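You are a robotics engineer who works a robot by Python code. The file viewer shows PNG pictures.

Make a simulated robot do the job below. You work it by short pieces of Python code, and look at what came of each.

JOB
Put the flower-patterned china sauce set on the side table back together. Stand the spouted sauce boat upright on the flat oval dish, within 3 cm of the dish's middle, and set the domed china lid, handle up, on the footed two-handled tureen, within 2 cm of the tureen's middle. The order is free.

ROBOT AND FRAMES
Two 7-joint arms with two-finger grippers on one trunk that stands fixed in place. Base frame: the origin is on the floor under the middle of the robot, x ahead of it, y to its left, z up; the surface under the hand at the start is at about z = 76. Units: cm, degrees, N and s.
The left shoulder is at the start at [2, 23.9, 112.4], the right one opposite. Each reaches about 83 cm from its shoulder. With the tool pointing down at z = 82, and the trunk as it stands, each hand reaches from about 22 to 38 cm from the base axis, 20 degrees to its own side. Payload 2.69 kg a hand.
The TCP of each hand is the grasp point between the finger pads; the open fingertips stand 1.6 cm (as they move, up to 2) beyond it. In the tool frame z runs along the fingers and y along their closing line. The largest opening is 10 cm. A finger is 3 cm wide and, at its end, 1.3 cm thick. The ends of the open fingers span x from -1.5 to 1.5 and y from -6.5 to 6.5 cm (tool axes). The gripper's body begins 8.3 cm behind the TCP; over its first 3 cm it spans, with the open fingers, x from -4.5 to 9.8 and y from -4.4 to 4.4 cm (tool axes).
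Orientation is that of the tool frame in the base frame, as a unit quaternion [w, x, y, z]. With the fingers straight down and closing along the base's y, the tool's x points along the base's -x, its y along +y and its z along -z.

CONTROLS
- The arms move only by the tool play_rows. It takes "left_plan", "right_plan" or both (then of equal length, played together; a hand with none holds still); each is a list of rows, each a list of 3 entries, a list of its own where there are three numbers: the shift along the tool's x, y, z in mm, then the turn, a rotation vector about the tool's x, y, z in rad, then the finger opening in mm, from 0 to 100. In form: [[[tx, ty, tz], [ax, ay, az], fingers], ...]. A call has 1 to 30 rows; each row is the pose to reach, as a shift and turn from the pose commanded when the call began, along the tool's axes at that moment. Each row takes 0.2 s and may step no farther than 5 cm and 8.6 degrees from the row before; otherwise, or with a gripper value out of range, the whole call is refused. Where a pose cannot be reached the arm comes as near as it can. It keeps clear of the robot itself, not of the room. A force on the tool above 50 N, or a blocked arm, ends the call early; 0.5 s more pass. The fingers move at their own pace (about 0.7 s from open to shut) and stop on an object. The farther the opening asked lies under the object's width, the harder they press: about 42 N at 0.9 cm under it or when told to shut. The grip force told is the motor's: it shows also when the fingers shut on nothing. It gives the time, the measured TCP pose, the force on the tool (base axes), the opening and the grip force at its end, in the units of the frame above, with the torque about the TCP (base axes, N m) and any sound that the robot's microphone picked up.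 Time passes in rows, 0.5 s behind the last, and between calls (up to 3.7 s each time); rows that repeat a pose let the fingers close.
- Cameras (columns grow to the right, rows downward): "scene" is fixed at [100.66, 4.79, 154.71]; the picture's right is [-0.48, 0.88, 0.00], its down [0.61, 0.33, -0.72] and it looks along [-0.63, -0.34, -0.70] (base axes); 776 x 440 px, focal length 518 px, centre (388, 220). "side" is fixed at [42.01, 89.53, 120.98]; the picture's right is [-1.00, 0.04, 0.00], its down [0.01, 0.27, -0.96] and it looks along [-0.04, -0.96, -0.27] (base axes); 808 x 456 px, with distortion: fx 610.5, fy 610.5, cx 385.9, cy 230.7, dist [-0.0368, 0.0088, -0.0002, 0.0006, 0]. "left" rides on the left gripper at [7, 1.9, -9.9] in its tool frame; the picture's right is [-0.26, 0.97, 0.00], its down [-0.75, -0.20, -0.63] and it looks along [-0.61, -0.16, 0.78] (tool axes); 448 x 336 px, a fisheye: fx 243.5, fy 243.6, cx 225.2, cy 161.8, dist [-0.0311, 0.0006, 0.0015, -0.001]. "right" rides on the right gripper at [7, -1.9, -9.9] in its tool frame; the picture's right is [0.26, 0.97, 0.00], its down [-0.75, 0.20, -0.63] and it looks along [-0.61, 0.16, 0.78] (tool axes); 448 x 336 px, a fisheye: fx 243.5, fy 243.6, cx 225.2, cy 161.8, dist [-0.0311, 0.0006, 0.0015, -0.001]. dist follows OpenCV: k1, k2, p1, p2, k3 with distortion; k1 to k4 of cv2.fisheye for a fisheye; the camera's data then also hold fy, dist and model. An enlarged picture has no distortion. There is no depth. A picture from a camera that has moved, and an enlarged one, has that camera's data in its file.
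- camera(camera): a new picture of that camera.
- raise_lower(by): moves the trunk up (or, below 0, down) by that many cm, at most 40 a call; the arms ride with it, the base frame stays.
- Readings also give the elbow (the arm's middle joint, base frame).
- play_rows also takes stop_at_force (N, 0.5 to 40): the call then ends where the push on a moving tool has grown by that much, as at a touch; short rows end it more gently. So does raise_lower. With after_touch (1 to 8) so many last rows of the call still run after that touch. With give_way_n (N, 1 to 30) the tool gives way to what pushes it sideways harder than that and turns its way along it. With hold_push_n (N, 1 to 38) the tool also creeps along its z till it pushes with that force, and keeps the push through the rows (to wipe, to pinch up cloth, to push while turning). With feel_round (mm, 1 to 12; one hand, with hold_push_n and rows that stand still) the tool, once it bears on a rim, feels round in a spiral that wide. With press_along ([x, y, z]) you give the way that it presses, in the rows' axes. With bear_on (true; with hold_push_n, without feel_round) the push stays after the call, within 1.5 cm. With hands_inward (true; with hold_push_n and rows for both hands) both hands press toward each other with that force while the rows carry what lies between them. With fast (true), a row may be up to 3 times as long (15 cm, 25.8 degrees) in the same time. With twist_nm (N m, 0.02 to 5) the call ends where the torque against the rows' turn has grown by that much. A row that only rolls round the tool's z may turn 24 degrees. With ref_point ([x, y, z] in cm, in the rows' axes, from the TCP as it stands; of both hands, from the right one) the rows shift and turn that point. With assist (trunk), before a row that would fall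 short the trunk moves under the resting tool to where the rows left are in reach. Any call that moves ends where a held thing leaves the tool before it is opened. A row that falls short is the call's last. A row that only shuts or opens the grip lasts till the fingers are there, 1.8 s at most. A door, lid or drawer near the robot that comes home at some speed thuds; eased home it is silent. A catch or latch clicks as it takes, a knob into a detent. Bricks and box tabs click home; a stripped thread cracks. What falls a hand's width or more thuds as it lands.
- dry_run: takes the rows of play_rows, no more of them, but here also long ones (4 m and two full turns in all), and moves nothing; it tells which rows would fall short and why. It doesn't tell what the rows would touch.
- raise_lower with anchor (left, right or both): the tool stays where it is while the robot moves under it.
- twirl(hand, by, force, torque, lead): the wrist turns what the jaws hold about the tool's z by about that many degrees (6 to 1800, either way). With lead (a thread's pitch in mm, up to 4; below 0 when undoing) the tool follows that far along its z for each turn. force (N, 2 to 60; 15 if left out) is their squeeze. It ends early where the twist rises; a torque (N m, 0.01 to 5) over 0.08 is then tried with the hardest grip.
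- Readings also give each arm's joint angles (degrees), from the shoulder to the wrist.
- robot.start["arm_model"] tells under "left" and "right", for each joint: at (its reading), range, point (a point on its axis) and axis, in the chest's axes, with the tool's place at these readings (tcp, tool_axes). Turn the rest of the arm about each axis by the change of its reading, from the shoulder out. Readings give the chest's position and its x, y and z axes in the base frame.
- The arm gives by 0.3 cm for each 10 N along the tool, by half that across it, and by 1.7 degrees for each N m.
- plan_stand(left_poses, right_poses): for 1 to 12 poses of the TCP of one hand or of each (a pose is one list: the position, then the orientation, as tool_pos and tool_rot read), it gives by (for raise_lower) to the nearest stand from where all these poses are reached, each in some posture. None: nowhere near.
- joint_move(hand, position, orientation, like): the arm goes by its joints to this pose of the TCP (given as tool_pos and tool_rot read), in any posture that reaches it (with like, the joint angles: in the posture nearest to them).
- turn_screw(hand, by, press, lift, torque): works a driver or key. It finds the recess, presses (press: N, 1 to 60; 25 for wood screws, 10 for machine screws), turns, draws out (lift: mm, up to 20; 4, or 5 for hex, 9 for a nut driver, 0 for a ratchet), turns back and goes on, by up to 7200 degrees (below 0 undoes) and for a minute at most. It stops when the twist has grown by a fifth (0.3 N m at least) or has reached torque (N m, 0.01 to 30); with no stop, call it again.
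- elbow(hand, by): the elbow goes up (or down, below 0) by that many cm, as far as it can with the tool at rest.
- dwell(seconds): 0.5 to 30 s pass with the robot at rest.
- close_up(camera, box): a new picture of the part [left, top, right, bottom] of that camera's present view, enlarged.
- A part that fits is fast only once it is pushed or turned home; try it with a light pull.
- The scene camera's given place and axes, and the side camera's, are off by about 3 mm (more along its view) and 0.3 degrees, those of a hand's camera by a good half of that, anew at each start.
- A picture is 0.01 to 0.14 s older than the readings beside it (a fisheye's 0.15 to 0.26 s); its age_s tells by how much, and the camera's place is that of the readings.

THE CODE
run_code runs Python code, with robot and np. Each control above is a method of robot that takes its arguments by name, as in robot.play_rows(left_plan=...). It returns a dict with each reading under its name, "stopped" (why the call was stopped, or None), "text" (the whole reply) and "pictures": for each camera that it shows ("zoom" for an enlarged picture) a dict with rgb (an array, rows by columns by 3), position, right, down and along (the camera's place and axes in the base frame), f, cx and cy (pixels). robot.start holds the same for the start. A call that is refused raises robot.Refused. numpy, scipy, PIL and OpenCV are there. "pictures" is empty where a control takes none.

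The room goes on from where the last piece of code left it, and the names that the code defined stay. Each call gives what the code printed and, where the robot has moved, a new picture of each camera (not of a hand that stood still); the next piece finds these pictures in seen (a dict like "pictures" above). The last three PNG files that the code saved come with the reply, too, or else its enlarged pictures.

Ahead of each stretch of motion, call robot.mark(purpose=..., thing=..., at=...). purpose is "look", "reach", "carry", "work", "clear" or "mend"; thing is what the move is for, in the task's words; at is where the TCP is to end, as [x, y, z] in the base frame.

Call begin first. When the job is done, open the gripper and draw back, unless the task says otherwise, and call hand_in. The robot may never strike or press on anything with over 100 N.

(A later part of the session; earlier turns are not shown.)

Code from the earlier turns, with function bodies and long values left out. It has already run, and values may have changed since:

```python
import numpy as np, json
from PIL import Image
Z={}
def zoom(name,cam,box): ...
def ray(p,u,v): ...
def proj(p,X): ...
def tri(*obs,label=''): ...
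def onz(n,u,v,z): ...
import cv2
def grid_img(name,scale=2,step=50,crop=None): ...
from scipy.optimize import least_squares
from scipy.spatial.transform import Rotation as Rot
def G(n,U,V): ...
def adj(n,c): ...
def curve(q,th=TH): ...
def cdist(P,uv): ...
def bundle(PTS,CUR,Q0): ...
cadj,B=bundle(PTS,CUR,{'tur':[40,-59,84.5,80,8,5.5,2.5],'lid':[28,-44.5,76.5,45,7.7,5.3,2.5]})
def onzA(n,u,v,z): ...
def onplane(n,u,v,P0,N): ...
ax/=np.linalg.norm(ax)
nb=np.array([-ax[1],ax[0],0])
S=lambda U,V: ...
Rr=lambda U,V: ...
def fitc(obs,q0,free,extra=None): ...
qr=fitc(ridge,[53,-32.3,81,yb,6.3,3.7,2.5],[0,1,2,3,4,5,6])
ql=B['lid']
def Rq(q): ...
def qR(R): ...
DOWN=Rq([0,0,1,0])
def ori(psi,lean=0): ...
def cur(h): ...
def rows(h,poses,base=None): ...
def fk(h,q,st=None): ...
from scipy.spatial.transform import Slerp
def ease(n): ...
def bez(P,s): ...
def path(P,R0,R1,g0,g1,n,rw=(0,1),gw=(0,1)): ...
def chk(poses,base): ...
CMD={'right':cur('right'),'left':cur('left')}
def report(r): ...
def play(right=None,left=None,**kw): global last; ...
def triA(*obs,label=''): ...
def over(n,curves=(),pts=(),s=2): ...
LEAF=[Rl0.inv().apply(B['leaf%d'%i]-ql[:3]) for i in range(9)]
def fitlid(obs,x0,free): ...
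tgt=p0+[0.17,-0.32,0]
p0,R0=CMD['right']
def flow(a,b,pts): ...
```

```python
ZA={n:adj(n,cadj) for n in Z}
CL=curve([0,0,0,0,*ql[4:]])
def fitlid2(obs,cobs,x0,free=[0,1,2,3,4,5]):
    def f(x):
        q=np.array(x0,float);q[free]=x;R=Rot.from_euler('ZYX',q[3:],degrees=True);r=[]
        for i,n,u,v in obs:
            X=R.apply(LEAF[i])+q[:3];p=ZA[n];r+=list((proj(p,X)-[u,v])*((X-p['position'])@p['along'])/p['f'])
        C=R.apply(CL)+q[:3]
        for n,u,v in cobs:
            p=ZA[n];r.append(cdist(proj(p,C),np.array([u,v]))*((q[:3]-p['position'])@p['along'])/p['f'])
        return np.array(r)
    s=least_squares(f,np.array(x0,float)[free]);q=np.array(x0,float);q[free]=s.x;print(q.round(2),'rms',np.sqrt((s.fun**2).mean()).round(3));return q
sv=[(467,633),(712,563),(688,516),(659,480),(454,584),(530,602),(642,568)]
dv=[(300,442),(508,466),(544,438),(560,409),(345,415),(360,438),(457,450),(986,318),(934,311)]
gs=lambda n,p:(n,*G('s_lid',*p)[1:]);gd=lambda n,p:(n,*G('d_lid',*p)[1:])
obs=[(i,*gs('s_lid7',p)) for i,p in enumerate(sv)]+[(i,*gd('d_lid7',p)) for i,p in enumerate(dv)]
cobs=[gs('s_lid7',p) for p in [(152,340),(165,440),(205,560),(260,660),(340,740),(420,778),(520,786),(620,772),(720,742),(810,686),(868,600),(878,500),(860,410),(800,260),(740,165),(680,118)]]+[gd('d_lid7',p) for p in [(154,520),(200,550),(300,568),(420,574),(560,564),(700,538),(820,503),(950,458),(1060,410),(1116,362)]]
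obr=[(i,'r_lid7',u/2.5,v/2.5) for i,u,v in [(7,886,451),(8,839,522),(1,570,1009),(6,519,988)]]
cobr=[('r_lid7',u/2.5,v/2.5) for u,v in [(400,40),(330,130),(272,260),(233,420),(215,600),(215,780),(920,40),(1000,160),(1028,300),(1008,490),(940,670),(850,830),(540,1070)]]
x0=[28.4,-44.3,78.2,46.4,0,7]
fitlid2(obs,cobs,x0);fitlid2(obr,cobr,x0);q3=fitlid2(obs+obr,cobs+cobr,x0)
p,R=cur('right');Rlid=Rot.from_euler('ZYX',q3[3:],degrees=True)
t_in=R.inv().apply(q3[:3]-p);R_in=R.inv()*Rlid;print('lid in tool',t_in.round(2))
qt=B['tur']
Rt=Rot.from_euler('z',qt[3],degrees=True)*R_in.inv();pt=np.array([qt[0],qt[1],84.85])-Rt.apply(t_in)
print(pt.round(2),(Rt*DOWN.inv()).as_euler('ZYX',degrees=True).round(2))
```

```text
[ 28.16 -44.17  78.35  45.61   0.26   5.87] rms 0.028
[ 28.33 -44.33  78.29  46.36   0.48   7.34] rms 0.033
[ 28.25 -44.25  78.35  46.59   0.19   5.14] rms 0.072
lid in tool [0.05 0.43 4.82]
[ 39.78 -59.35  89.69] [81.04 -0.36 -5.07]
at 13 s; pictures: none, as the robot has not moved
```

```python
q3m=np.array([28.22,-44.22,78.34,46.0,0.3,6.0])
Rlid=Rot.from_euler('ZYX',q3m[3:],degrees=True);t_in=R.inv().apply(q3m[:3]-p);R_in=R.inv()*Rlid
Rt=Rot.from_euler('z',qt[3],degrees=True)*R_in.inv();pt=np.array([qt[0],qt[1],84.85])-Rt.apply(t_in)
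p0,R0=CMD['right']=cur('right')
hov=pt+[0,0,2.1]
pp=path([p0,p0+[0,0,13.5],[30.5,-47.4,96],hov+[0,0,4.5],hov],R0,Rt,0,0,20,rw=(0.15,0.9))
print(robot.dry_run(right_plan=rows('right',pp,CMD['right']))['text'],hov)
r=play(right=pp)
zoom('r_lid8','right',[140,0,320,200]);zoom('s_lid8','scene',[210,135,315,225]);zoom('d_lid8','side',[325,180,415,250]);
flow('r_lid7','r_lid8',[(175,120),(345,176),(150,270),(180,178),(320,200)]);
```

```text
every row is in reach [ 39.7451591  -59.35258095  91.80329388]
rows 20 max step 2.23 max turn 3.72
clock: 17.9
left_tool_pos: [42.42, -7.14, 103.37]
left_tool_rot: [-0.001, 0.0, 1.0, 0.0]
left_contact_force: [-0.3, 0.3, 0.6]
left_torque: [0.01, -0.03, 0.0]
left_opening: 10.02
left_gripper_force: 0.0
left_joint angles: [115.0, 0.8, 81.0, 81.7, 115.2, 85.6, -102.0]
left_elbow: [31.35, 21.14, 125.44]
right_tool_pos: [39.57, -59.37, 91.76]
right_tool_rot: [0.034, -0.654, 0.755, -0.034]
right_contact_force: [0.3, 0.5, -2.6]
right_torque: [0.03, 0.0, -0.03]
right_opening: 0.62
right_gripper_force: 41.7
right_joint angles: [149.8, 41.4, -27.7, 87.9, -17.4, -40.9, -115.9]
right_elbow: [16.09, -46.44, 131.03]
right joints allow a turn about the tool's z of: [340.0, -80.0]
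trunk travel left (down, up): [-35.0, 34.0]
chest position: [1.97, 0.03, 112.28]
chest axes: [[0.9998, 0.0, -0.0174], [0.0, 1.0, 0.0003], [0.0174, -0.0003, 0.9998]]
stopped None | pos [ 39.57 -59.37  91.76] psi,-lean,roll [81.82 -0.39 -5.5 ] | F [0.3, 0.5, -2.6] T [0.03, 0.0, -0.03] | open 0.62 grip 41.7
r_lid8 (448, 448, 3) {'position': array([ 39.41, -66.43, 101.51]), 'right': array([-0.9883, -0.1169, -0.0986]), 'down': array([-0.1529,  0.776 ,  0.6119]), 'along': array([ 0.005 ,  0.6197, -0.7847]), 'f': 435.4, 'cx': 211.2, 'cy': 374.6, 'age_s': 0.184}
s_lid8 (440, 776, 3) {'position': array([100.66,   4.79, 154.71]), 'right': array([-0.4781,  0.8783,  0.    ]), 'down': array([ 0.6138,  0.3341, -0.7152]), 'along': array([-0.6282, -0.342 , -0.6989]), 'f': 2533.6, 'cx': 1001.6, 'cy': 415.6, 'age_s': 0.124}
d_lid8 (455, 808, 3) {'position': array([ 42.01,  89.53, 120.98]), 'right': array([-0.9991,  0.0413,  0.    ]), 'down': array([ 0.011 ,  0.2658, -0.964 ]), 'along': array([-0.0398, -0.9631, -0.266 ]), 'f': 3972.5, 'cx': 507.5, 'cy': 329.8, 'age_s': 0.108}
[[1.4500000476837158, -0.03999999910593033], [128.9499969482422, -27.100000381469727], [0.7099999785423279, -0.2800000011920929], [1.149999976158142, -0.18000000715255737], [145.5800018310547, 41.72999954223633]]
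at 18 s; pictures: scene, right, side, r_lid8.png, s_lid8.png, d_lid8.png
```

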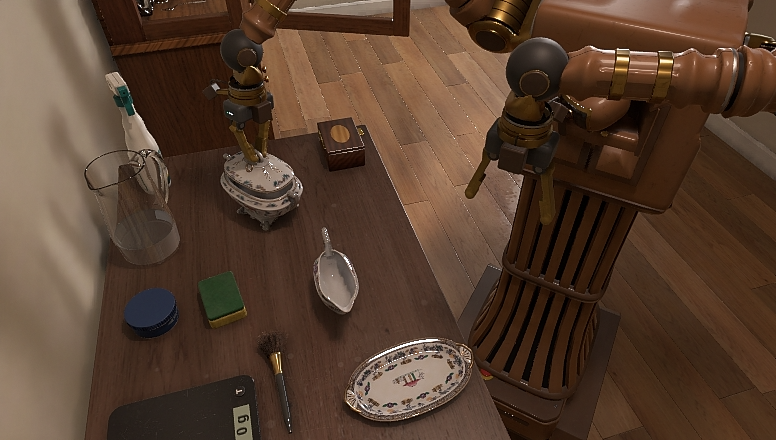

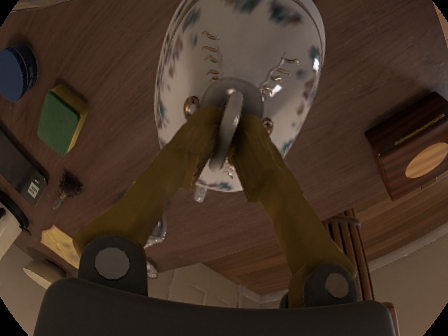

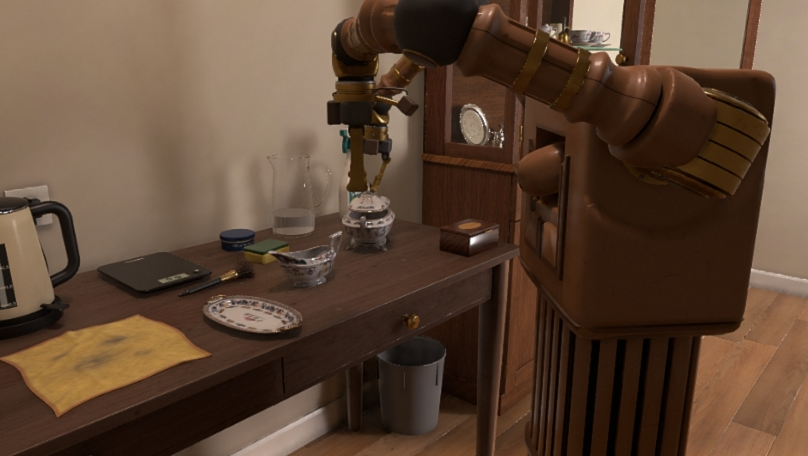

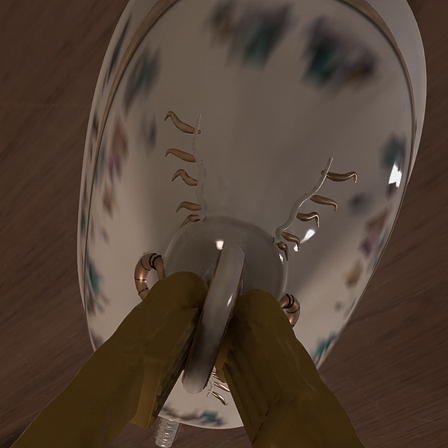

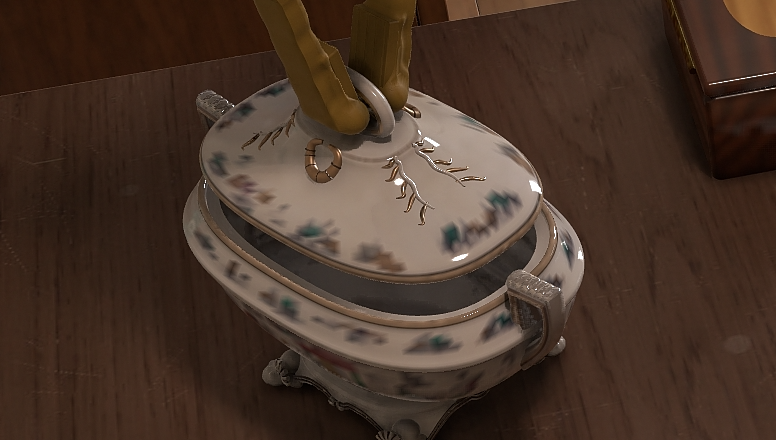

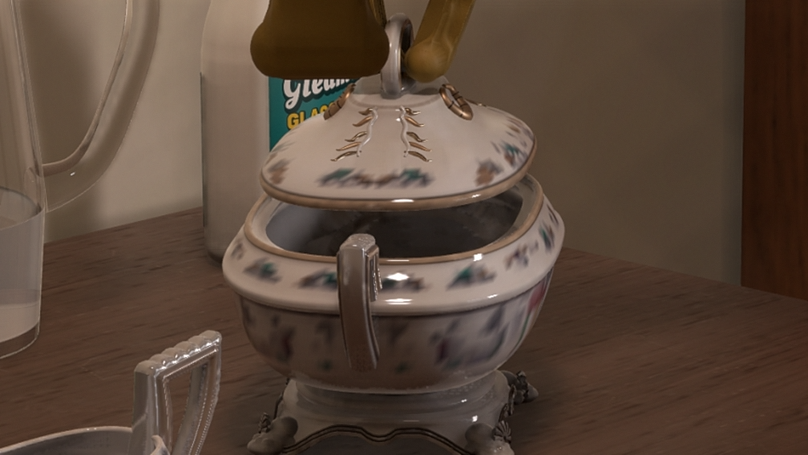

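```python
Image.fromarray(grid_img('s_lid8',3,50,(170,50,600,380))).save('g1.png')
Image.fromarray(grid_img('d_lid8',3,50,(210,50,580,330))).save('g2.png')
```

```text
at 18 s; pictures: g1.png, g2.png
```

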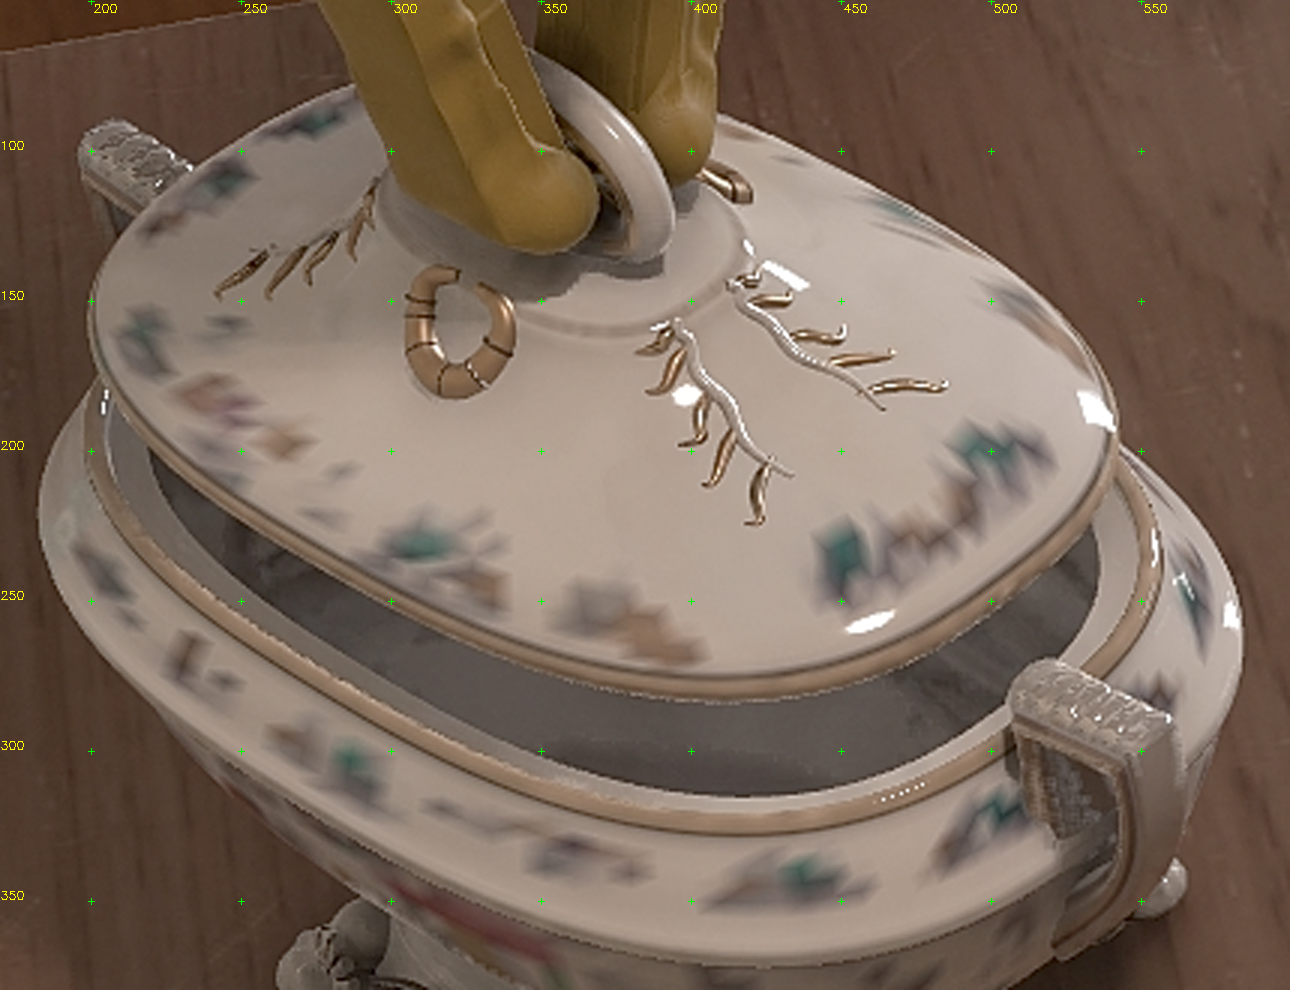

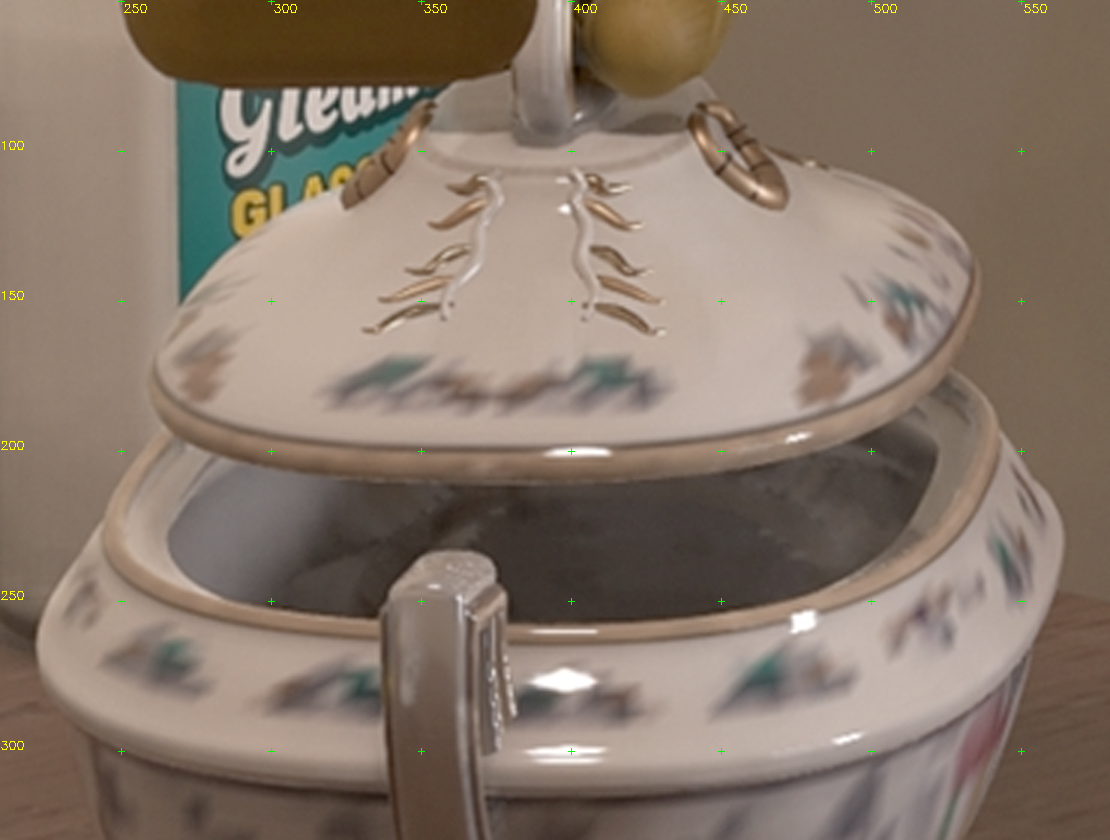

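```python
ZA={n:adj(n,cadj) for n in Z}
g1=lambda p,n='s_lid8':(n,170+p[0]/3,50+p[1]/3);g2=lambda p,n='d_lid8':(n,210+p[0]/3,50+p[1]/3)
sv=[(746,523),(946,384),(892,351),(844,326),(703,486),(792,475),(884,408)]
dv=[(364,330),(664,331),(664,300),(651,270),(379,299),(444,319),(585,320)]
obs=[(i,*g1(p)) for i,p in enumerate(sv)]+[(i,*g2(p)) for i,p in enumerate(dv)]
cobs=[g1(p) for p in [(95,320),(115,385),(170,450),(260,520),(370,583),(480,632),(600,666),(720,679),(840,662),(940,620),(1030,555),(1090,490),(1108,440),(115,250)]]+[g2(p) for p in [(157,380),(200,417),(300,441),(420,449),(560,447),(700,439),(810,416),(900,376),(955,320),(973,275)]]
q4=fitlid2(obs,cobs,[39.6,-59.4,87,81,0,0]);print(qt.round(2))
rim=[g1(p) for p in [(97,440),(120,515),(190,595),(300,675),(420,738),(540,787),(660,815),(760,822),(860,808),(960,768),(1110,650),(1155,560),(1140,490)]]+[g2(p) for p in [(150,460),(115,530),(150,585),(250,618),(350,628),(650,632),(760,618),(870,578),(950,520),(990,440)]]
qt2=fitc(rim,qt,[0,1,2,3])
```

```text
[ 39.67 -59.37  86.78  81.41  -0.87   1.31] rms 0.024
[ 39.78 -59.37  84.65  81.19   8.38   5.41   2.6 ]
[ 39.82 -59.32  84.68  81.22   8.38   5.41   2.6 ] rms 0.044
at 18 s; pictures: none, as the robot has not moved
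```

```python
p0,R0=CMD['right']=cur('right')
Rlid=Rot.from_euler('ZYX',q4[3:],degrees=True);t_in=R0.inv().apply(q4[:3]-p0);R_in=R0.inv()*Rlid
Rt=Rot.from_euler('z',81.2,degrees=True)*R_in.inv()
at=lambda z:np.array([39.81,-59.34,z])-Rt.apply(t_in)
sl=Slerp([0,1],Rot.concatenate([R0,Rt]))
pp=[(np.r_[(p0[:2]+at(0)[:2])/2,at(86.55)[2]],sl(0.5),0)]+[(at(z),Rt,0) for z in [86.15,85.75,85.45,85.25,85.1,85.0,84.9,84.8,84.7,84.6,84.5,84.4]]
r=play(right=pp,stop_at_force=2.5)
zoom('s_lid9','scene',[210,135,315,225]);zoom('d_lid9','side',[325,180,415,250]);
```

```text
rows 13 max step 0.41 max turn 0.79
clock: 20.1
left_tool_pos: [42.37, -7.03, 103.51]
left_tool_rot: [-0.001, 0.0, 1.0, 0.0]
left_contact_force: [0.0, 0.3, -0.3]
left_torque: [0.02, 0.01, 0.0]
left_opening: 10.02
left_gripper_force: 0.0
left_joint angles: [115.0, 0.9, 80.9, 81.9, 115.1, 85.6, -102.0]
left_elbow: [31.48, 21.27, 125.47]
right_tool_pos: [39.77, -59.2, 90.06]
right_tool_rot: [0.04, -0.65, 0.757, -0.05]
right_contact_force: [-1.1, 0.2, -0.9]
right_torque: [0.04, 0.03, 0.02]
right_opening: 0.62
right_gripper_force: 40.9
right_joint angles: [148.6, 41.8, -27.5, 90.0, -17.7, -35.9, -115.0]
right_elbow: [16.23, -46.55, 130.68]
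right joints allow a turn about the tool's z of: [340.0, -80.0]
trunk travel left (down, up): [-35.1, 33.9]
chest position: [1.97, 0.05, 112.28]
chest axes: [[0.9998, 0.0, -0.0174], [0.0, 1.0, 0.0001], [0.0174, -0.0001, 0.9998]]
stopped in row 8 (right hand): the force on the tool changed by as much as was asked; the commanded pose now lies on the row's line, as far along as the tool got
stopped stopped in row 8 (right hand): the force on the tool changed by as much as was asked; the commanded pose now lies on the row's line, as far along as the tool got | pos [ 39.77 -59.2   90.06] psi,-lean,roll [81.29  0.25 -7.34] | F [-1.1, 0.2, -0.9] T [0.04, 0.03, 0.02] | open 0.62 grip 40.9
s_lid9 (440, 776, 3) {'position': array([100.66,   4.79, 154.71]), 'right': array([-0.4781,  0.8783,  0.    ]), 'down': array([ 0.6138,  0.3341, -0.7152]), 'along': array([-0.6282, -0.342 , -0.6989]), 'f': 2533.6, 'cx': 1001.6, 'cy': 415.6, 'age_s': 0.127}
d_lid9 (455, 808, 3) {'position': array([ 42.01,  89.53, 120.98]), 'right': array([-0.9991,  0.0413,  0.    ]), 'down': array([ 0.011 ,  0.2658, -0.964 ]), 'along': array([-0.0398, -0.9631, -0.266 ]), 'f': 3972.5, 'cx': 507.5, 'cy': 329.8, 'age_s': 0.111}
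at 20 s; pictures: scene, right, side, s_lid9.png, d_lid9.png
```

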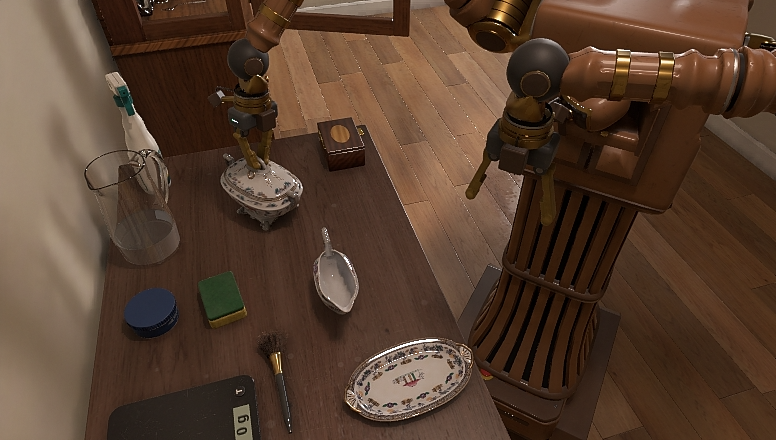

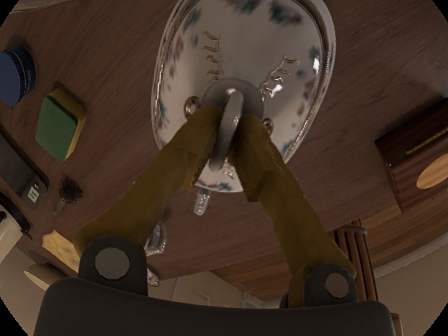

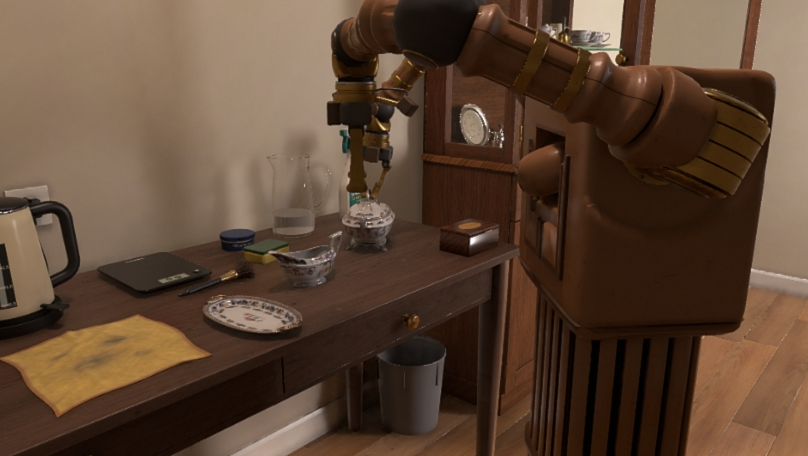

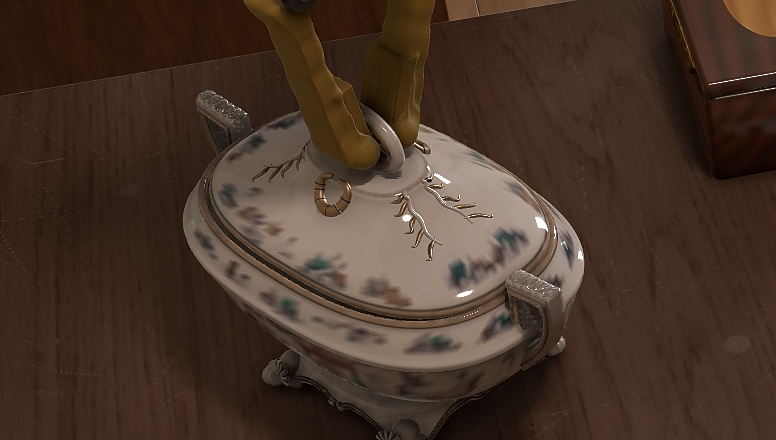

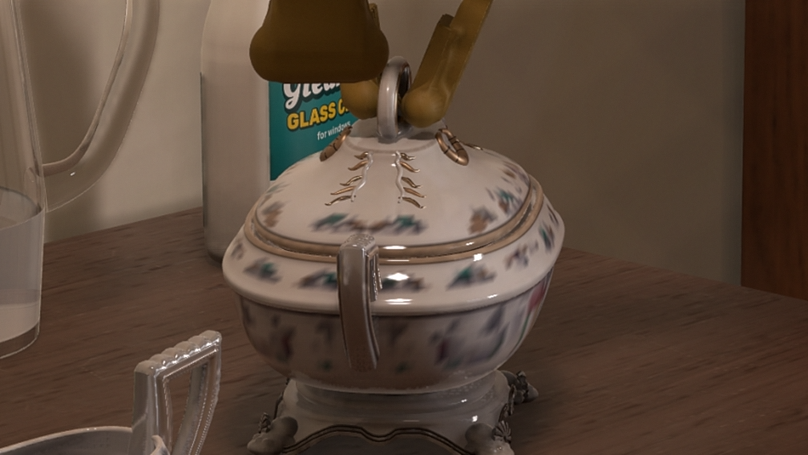

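```python
Image.fromarray(grid_img('s_lid9',3,50,(170,50,600,380))).save('g1.png')
Image.fromarray(grid_img('d_lid9',3,50,(210,50,580,330))).save('g2.png')
p,R=cur('right');print((p+R.apply(t_in)).round(2),(R*R_in).as_euler('ZYX',degrees=True).round(2))
# seat ledge of the tureen, from the start pictures
led=[G('s_tur',*p) for p in [(160,330),(185,265),(260,195),(360,150),(480,134),(600,151),(720,200),(840,268),(930,335),(972,410),(965,480),(850,582),(780,617),(690,632),(600,624),(490,593),(380,541),(270,477),(190,405)]]+[G('d_tur',*p) for p in [(198,375),(225,310),(290,250),(400,214),(540,198),(700,198),(830,216),(900,250),(913,300),(885,362),(840,405),(230,418)]]
fitc(led,[39.8,-59.35,84.4,81.2,7.7,4.7,2.6],[0,1,2,4,5]);
```

```text
[ 40.02 -59.28  85.09] [80.89 -0.24 -0.54]
[ 39.79 -59.35  84.47  81.2    7.63   4.76   2.6 ] rms 0.028
at 20 s; pictures: g1.png, g2.png
```

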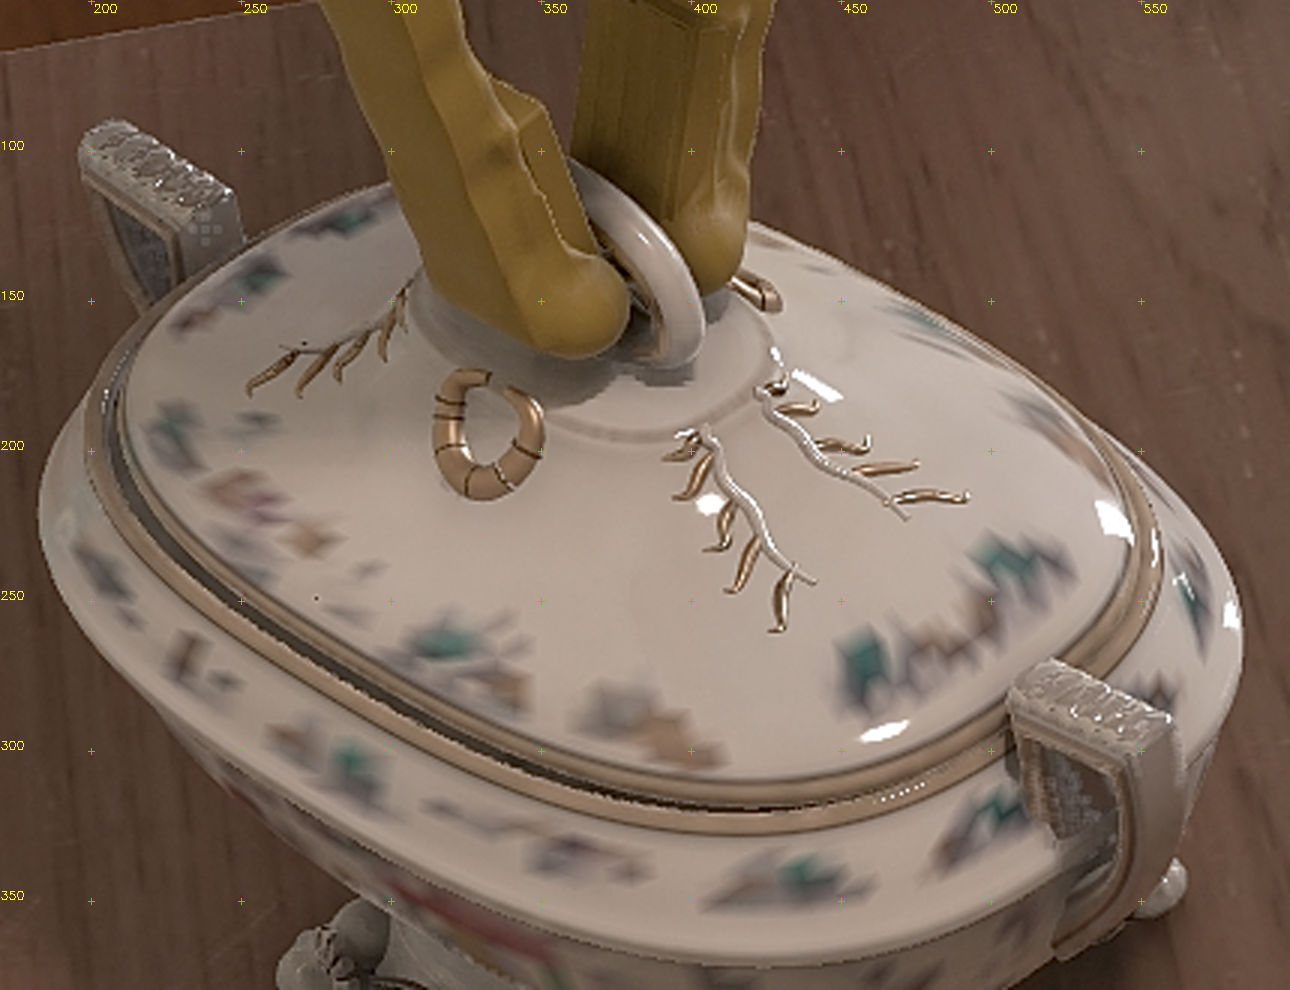

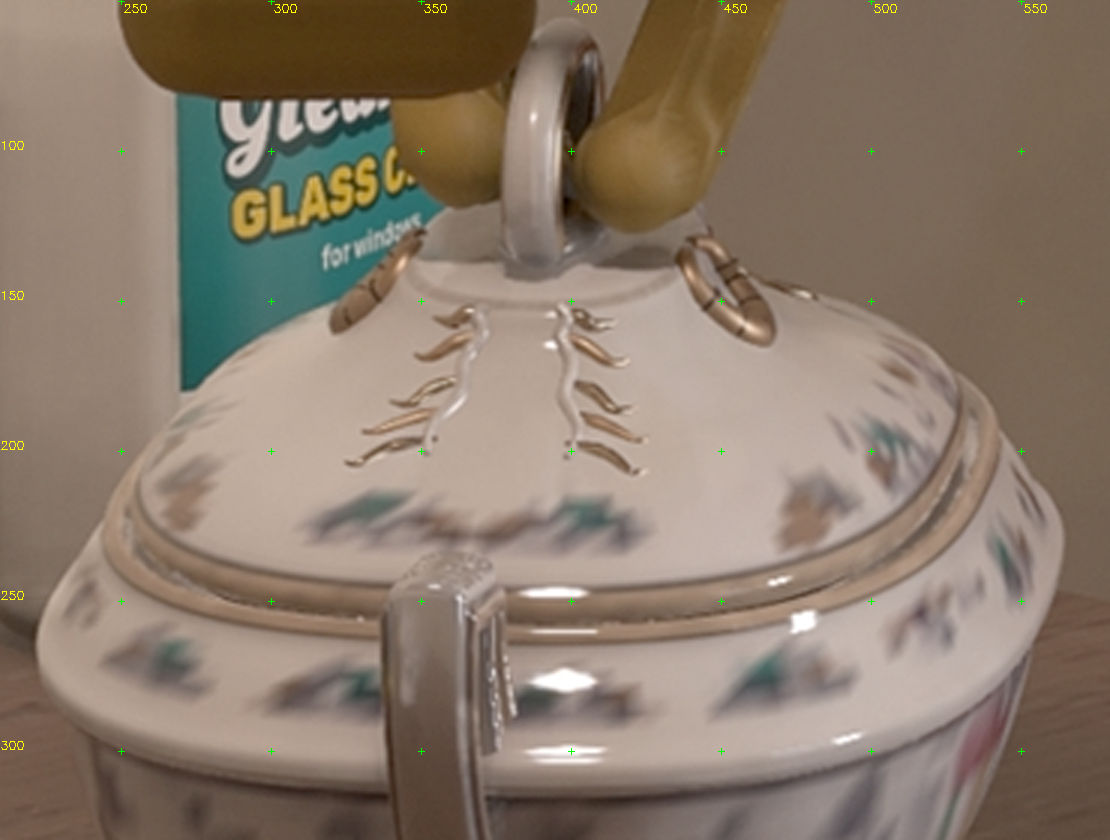

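```python
p0,R0=CMD['right']=cur('right')
p1=p0+[-0.07,-0.03,-0.12]
robot.mark(purpose='clear',thing='domed china lid',at=[float(p1[0]),float(p1[1]),96.0])
r=play(right=[(p1,R0,0),(p1,R0,12),(p1,R0,28)])
zoom('s_lid10','scene',[210,135,315,225]);zoom('d_lid10','side',[325,180,415,250]);
```

```text
rows 3 max step 0.14 max turn 0.0
clock: 21.2
left_tool_pos: [42.35, -7.05, 103.54]
left_tool_rot: [-0.001, 0.0, 1.0, 0.0]
left_contact_force: [-0.4, 0.2, -0.1]
left_mean force: [0.04, 0.14, 0.0]
left_torque: [0.0, -0.02, -0.01]
left_opening: 10.02
left_gripper_force: 0.0
left_joint angles: [115.0, 0.9, 80.9, 81.9, 115.1, 85.6, -102.0]
left_elbow: [31.48, 21.27, 125.47]
right_tool_pos: [39.66, -59.19, 89.93]
right_tool_rot: [0.039, -0.65, 0.757, -0.051]
right_contact_force: [-0.1, 0.5, -0.7]
right_mean force: [0.0, -0.19, -0.17]
right_torque: [0.01, 0.04, -0.02]
right_opening: 2.8
right_gripper_force: 0.1
right_joint angles: [148.6, 41.9, -27.6, 90.1, -17.8, -35.5, -115.0]
right_elbow: [16.76, -46.46, 130.67]
right joints allow a turn about the tool's z of: [340.0, -80.0]
trunk travel left (down, up): [-35.1, 33.9]
chest position: [1.96, 0.05, 112.28]
chest axes: [[0.9999, 0.0, -0.0173], [0.0, 1.0, 0.0001], [0.0173, -0.0001, 0.9999]]
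stopped None | pos [ 39.66 -59.19  89.93] psi,-lean,roll [81.28  0.42 -7.35] | F [-0.1, 0.5, -0.7] T [0.01, 0.04, -0.02] | open 2.8 grip 0.1
s_lid10 (440, 776, 3) {'position': array([100.66,   4.79, 154.71]), 'right': array([-0.4781,  0.8783,  0.    ]), 'down': array([ 0.6138,  0.3341, -0.7152]), 'along': array([-0.6282, -0.342 , -0.6989]), 'f': 2533.6, 'cx': 1001.6, 'cy': 415.6, 'age_s': 0.115}
d_lid10 (455, 808, 3) {'position': array([ 42.01,  89.53, 120.98]), 'right': array([-0.9991,  0.0413,  0.    ]), 'down': array([ 0.011 ,  0.2658, -0.964 ]), 'along': array([-0.0398, -0.9631, -0.266 ]), 'f': 3972.5, 'cx': 507.5, 'cy': 329.8, 'age_s': 0.132}
at 21 s; pictures: scene, right, side, s_lid10.png, d_lid10.png
```

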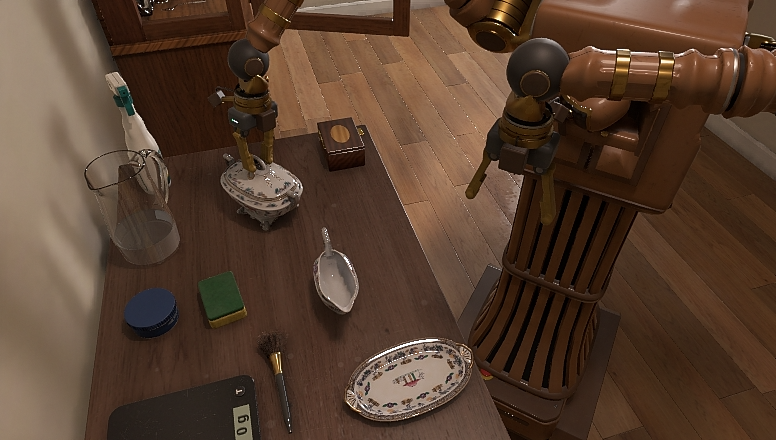

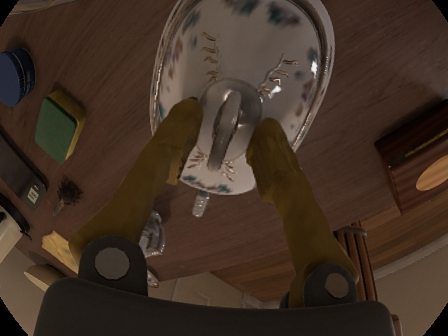

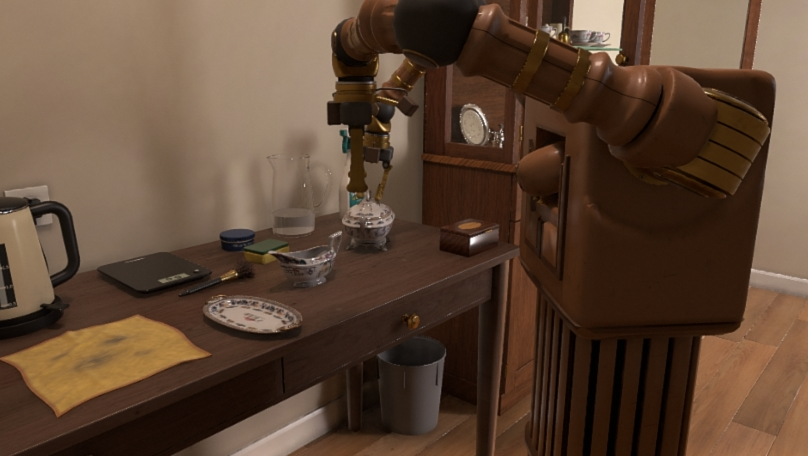

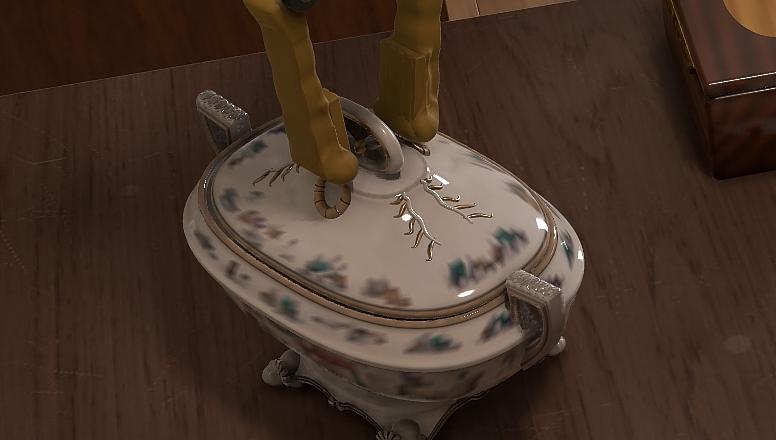

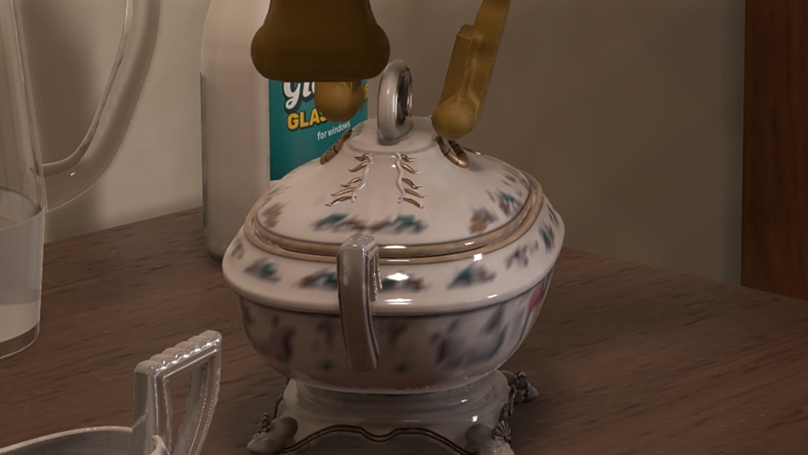

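```python
p0,R0=CMD['right']=cur('right');pl,Rl=CMD['left']=cur('left')
Rb=ori(44.4,10);gb=np.array([52.86,-32.39,80.9]);zb=Rb.apply([0,0,1])
pre=gb-zb*7.0
up=-R0.apply([0,0,1])
n=17
pp=path([p0,p0+up*9,p0+up*11,pre-zb*11,pre],R0,Rb,28,100,n,rw=(0.1,0.9),gw=(0.2,0.8))
lp=path([pl,[41.5,10,104]],Rl,Rl,100,100,n)
for p,R,g in pp: print(p.round(1),end=' ')
print(robot.dry_run(right_plan=rows('right',pp),left_plan=rows('left',lp))['text'])
robot.mark(purpose='reach',thing='spouted sauce boat',at=[float(a) for a in gb])
r=play(right=pp,left=lp)
zoom('r_b2','right',[80,0,370,250]);zoom('s_b2','scene',[280,195,400,325]);zoom('d_b2','side',[250,200,370,300]);
Rd=ori(-38.5,10)
print(robot.dry_run(right_plan=rows('right',[(gb,Rb,100),(gb+[0,0,5],Rb,70),([61.7,-12.6,86],Rd,70),([61.7,-12.6,81.4],Rd,70),([59.6,-11,96],Rd,100)]))['text'])
```

```text
[ 39.6 -59.2  90.3] [ 39.5 -59.2  91.2] [ 39.3 -59.   92.8] [ 39.2 -58.6  94.9] [ 39.7 -57.1  97. ] [ 40.8 -54.5  98.1] [ 42.2 -51.5  98.3] [ 43.8 -48.4  98. ] [ 45.4 -45.3  97.4] [ 46.9 -42.3  96.4] [ 48.4 -39.5  95.2] [ 49.6 -37.2  93.7] [ 50.7 -35.4  92.1] [ 51.4 -34.2  90.5] [ 51.8 -33.5  89.1] [ 51.9 -33.3  88.1] [ 52.  -33.2  87.8] every row is in reach
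rows 17 max step 3.57 max turn 4.42
rows 17 max step 1.58 max turn 0.0
clock: 25.9
left_tool_pos: [41.34, 9.98, 104.05]
left_tool_rot: [-0.001, 0.0, 1.0, 0.0]
left_contact_force: [1.0, -0.3, 1.1]
left_torque: [0.0, -0.01, -0.01]
left_opening: 10.02
left_gripper_force: 0.1
left_joint angles: [118.2, 30.5, 78.9, 107.0, 113.2, 86.6, -106.5]
left_elbow: [27.9, 37.59, 125.64]
right_tool_pos: [51.81, -33.06, 87.65]
right_tool_rot: [0.079, -0.379, 0.921, 0.033]
right_contact_force: [-0.6, 0.4, -0.9]
right_torque: [0.02, -0.01, 0.01]
right_opening: 9.98
right_gripper_force: 0.0
right_joint angles: [131.0, 13.2, -7.2, 92.8, 10.8, -31.5, -68.5]
right_elbow: [27.44, -31.65, 130.81]
left joints allow a turn about the tool's z of: [60.0, -310.0]
right joints allow a turn about the tool's z of: [270.0, -150.0]
trunk travel left (down, up): [-35.1, 33.9]
chest position: [1.96, 0.06, 112.29]
chest axes: [[0.9999, 0.0, -0.0173], [0.0, 1.0, 0.0], [0.0173, 0.0, 0.9999]]
stopped None | pos [ 51.81 -33.06  87.65] psi,-lean,roll [44.73 -9.83  0.05] | F [-0.6, 0.4, -0.9] T [0.02, -0.01, 0.01] | open 9.98 grip 0.0
r_b2 (448, 448, 3) {'position': array([ 47.07, -40.44,  96.11]), 'right': array([-0.8608,  0.5071, -0.0432]), 'down': array([0.3086, 0.5876, 0.748 ]), 'along': array([ 0.4047,  0.6305, -0.6623]), 'f': 258.1, 'cx': 224.3, 'cy': 291.4, 'age_s': 0.179}
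s_b2 (440, 776, 3) {'position': array([100.66,   4.79, 154.71]), 'right': array([-0.4781,  0.8783,  0.    ]), 'down': array([ 0.6138,  0.3341, -0.7152]), 'along': array([-0.6282, -0.342 , -0.6989]), 'f': 1754.1, 'cx': 550.5, 'cy': 84.6, 'age_s': 0.119}
d_b2 (455, 808, 3) {'position': array([ 42.01,  89.53, 120.98]), 'right': array([-0.9991,  0.0413,  0.    ]), 'down': array([ 0.011 ,  0.2658, -0.964 ]), 'along': array([-0.0398, -0.9631, -0.266 ]), 'f': 2774.6, 'cx': 749.7, 'cy': 139.5, 'age_s': 0.103}
every row is in reach
at 26 s; pictures: scene, right, left, side, r_b2.png, s_b2.png, d_b2.png
```

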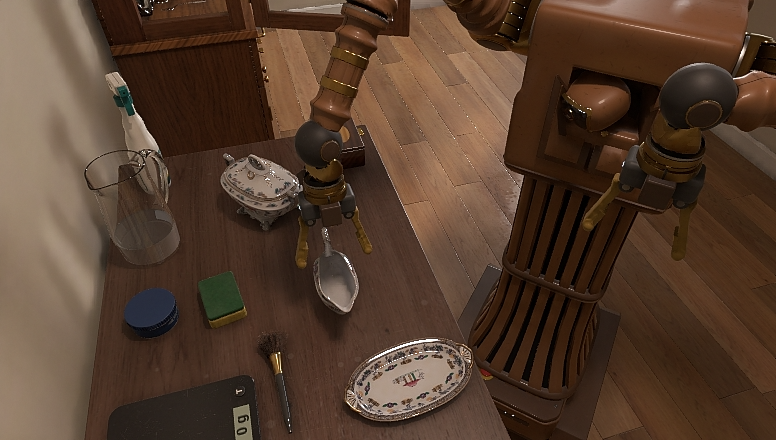

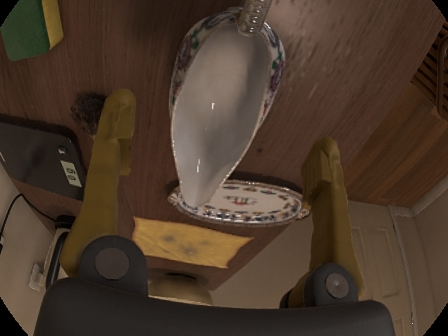

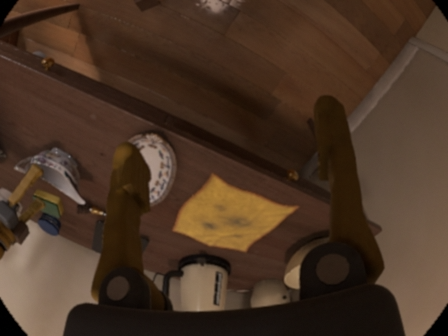

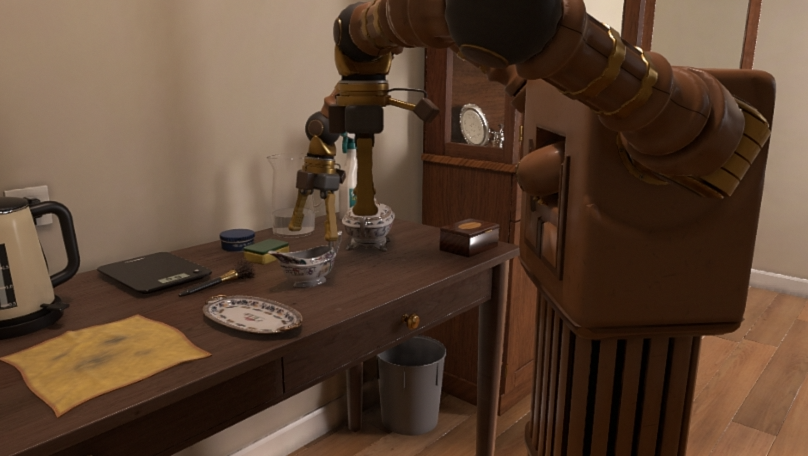

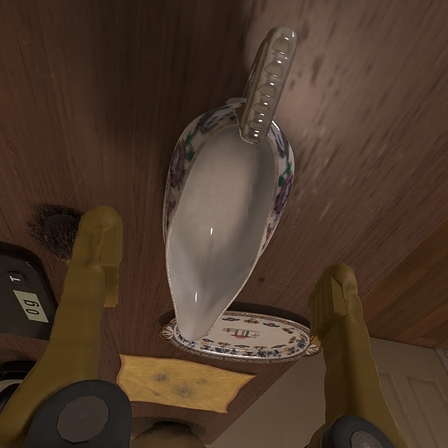

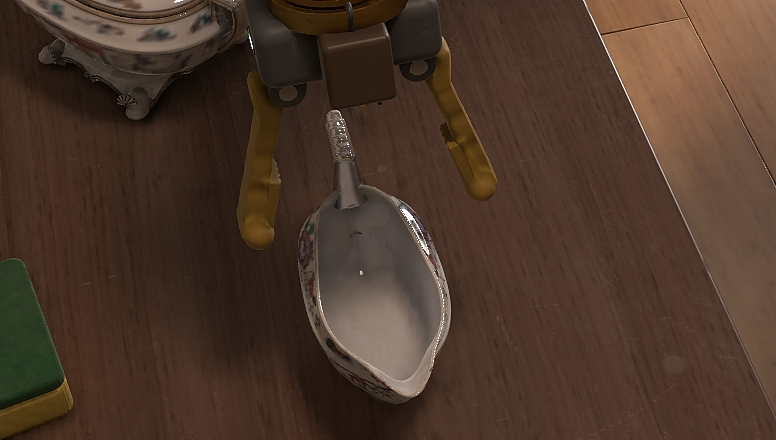

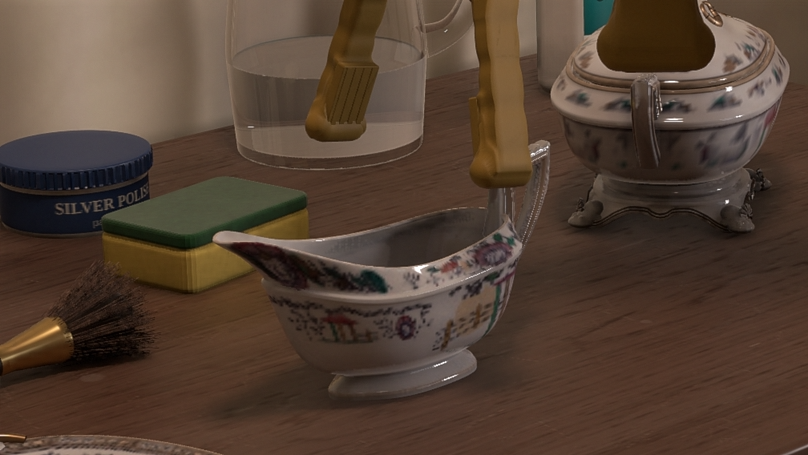

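```python
ZA={n:adj(n,cadj) for n in Z}
a=triA(('s_b2',259,235),('d_b2',319,126),label='ball A');b=triA(('s_b2',483,186),('d_b2',483,172),label='ball B')
p,R=cur('right');print(R.inv().apply(a-p).round(2),R.inv().apply(b-p).round(2));m=(a+b)/2-gb;print('rel boat',m@ax,m@nb,'tcp lateral',(p-gb)@nb)
over('r_b2',[curve(qr)],[B['spout'],B['hrear'],B['hfront'],gb])
```

```text
ball A [ 56.65 -36.31  87.03] res [0.04, 0.04]
ball B [ 48.55 -27.97  87.16] res [0.11, 0.11]
[-1.03 -5.72  0.8 ] [-1.17  5.91  0.71]
rel boat -0.005256036006122314 0.3603243783545049 tcp lateral 0.2601357583695339
at 26 s; pictures: o_r_b2.png
```

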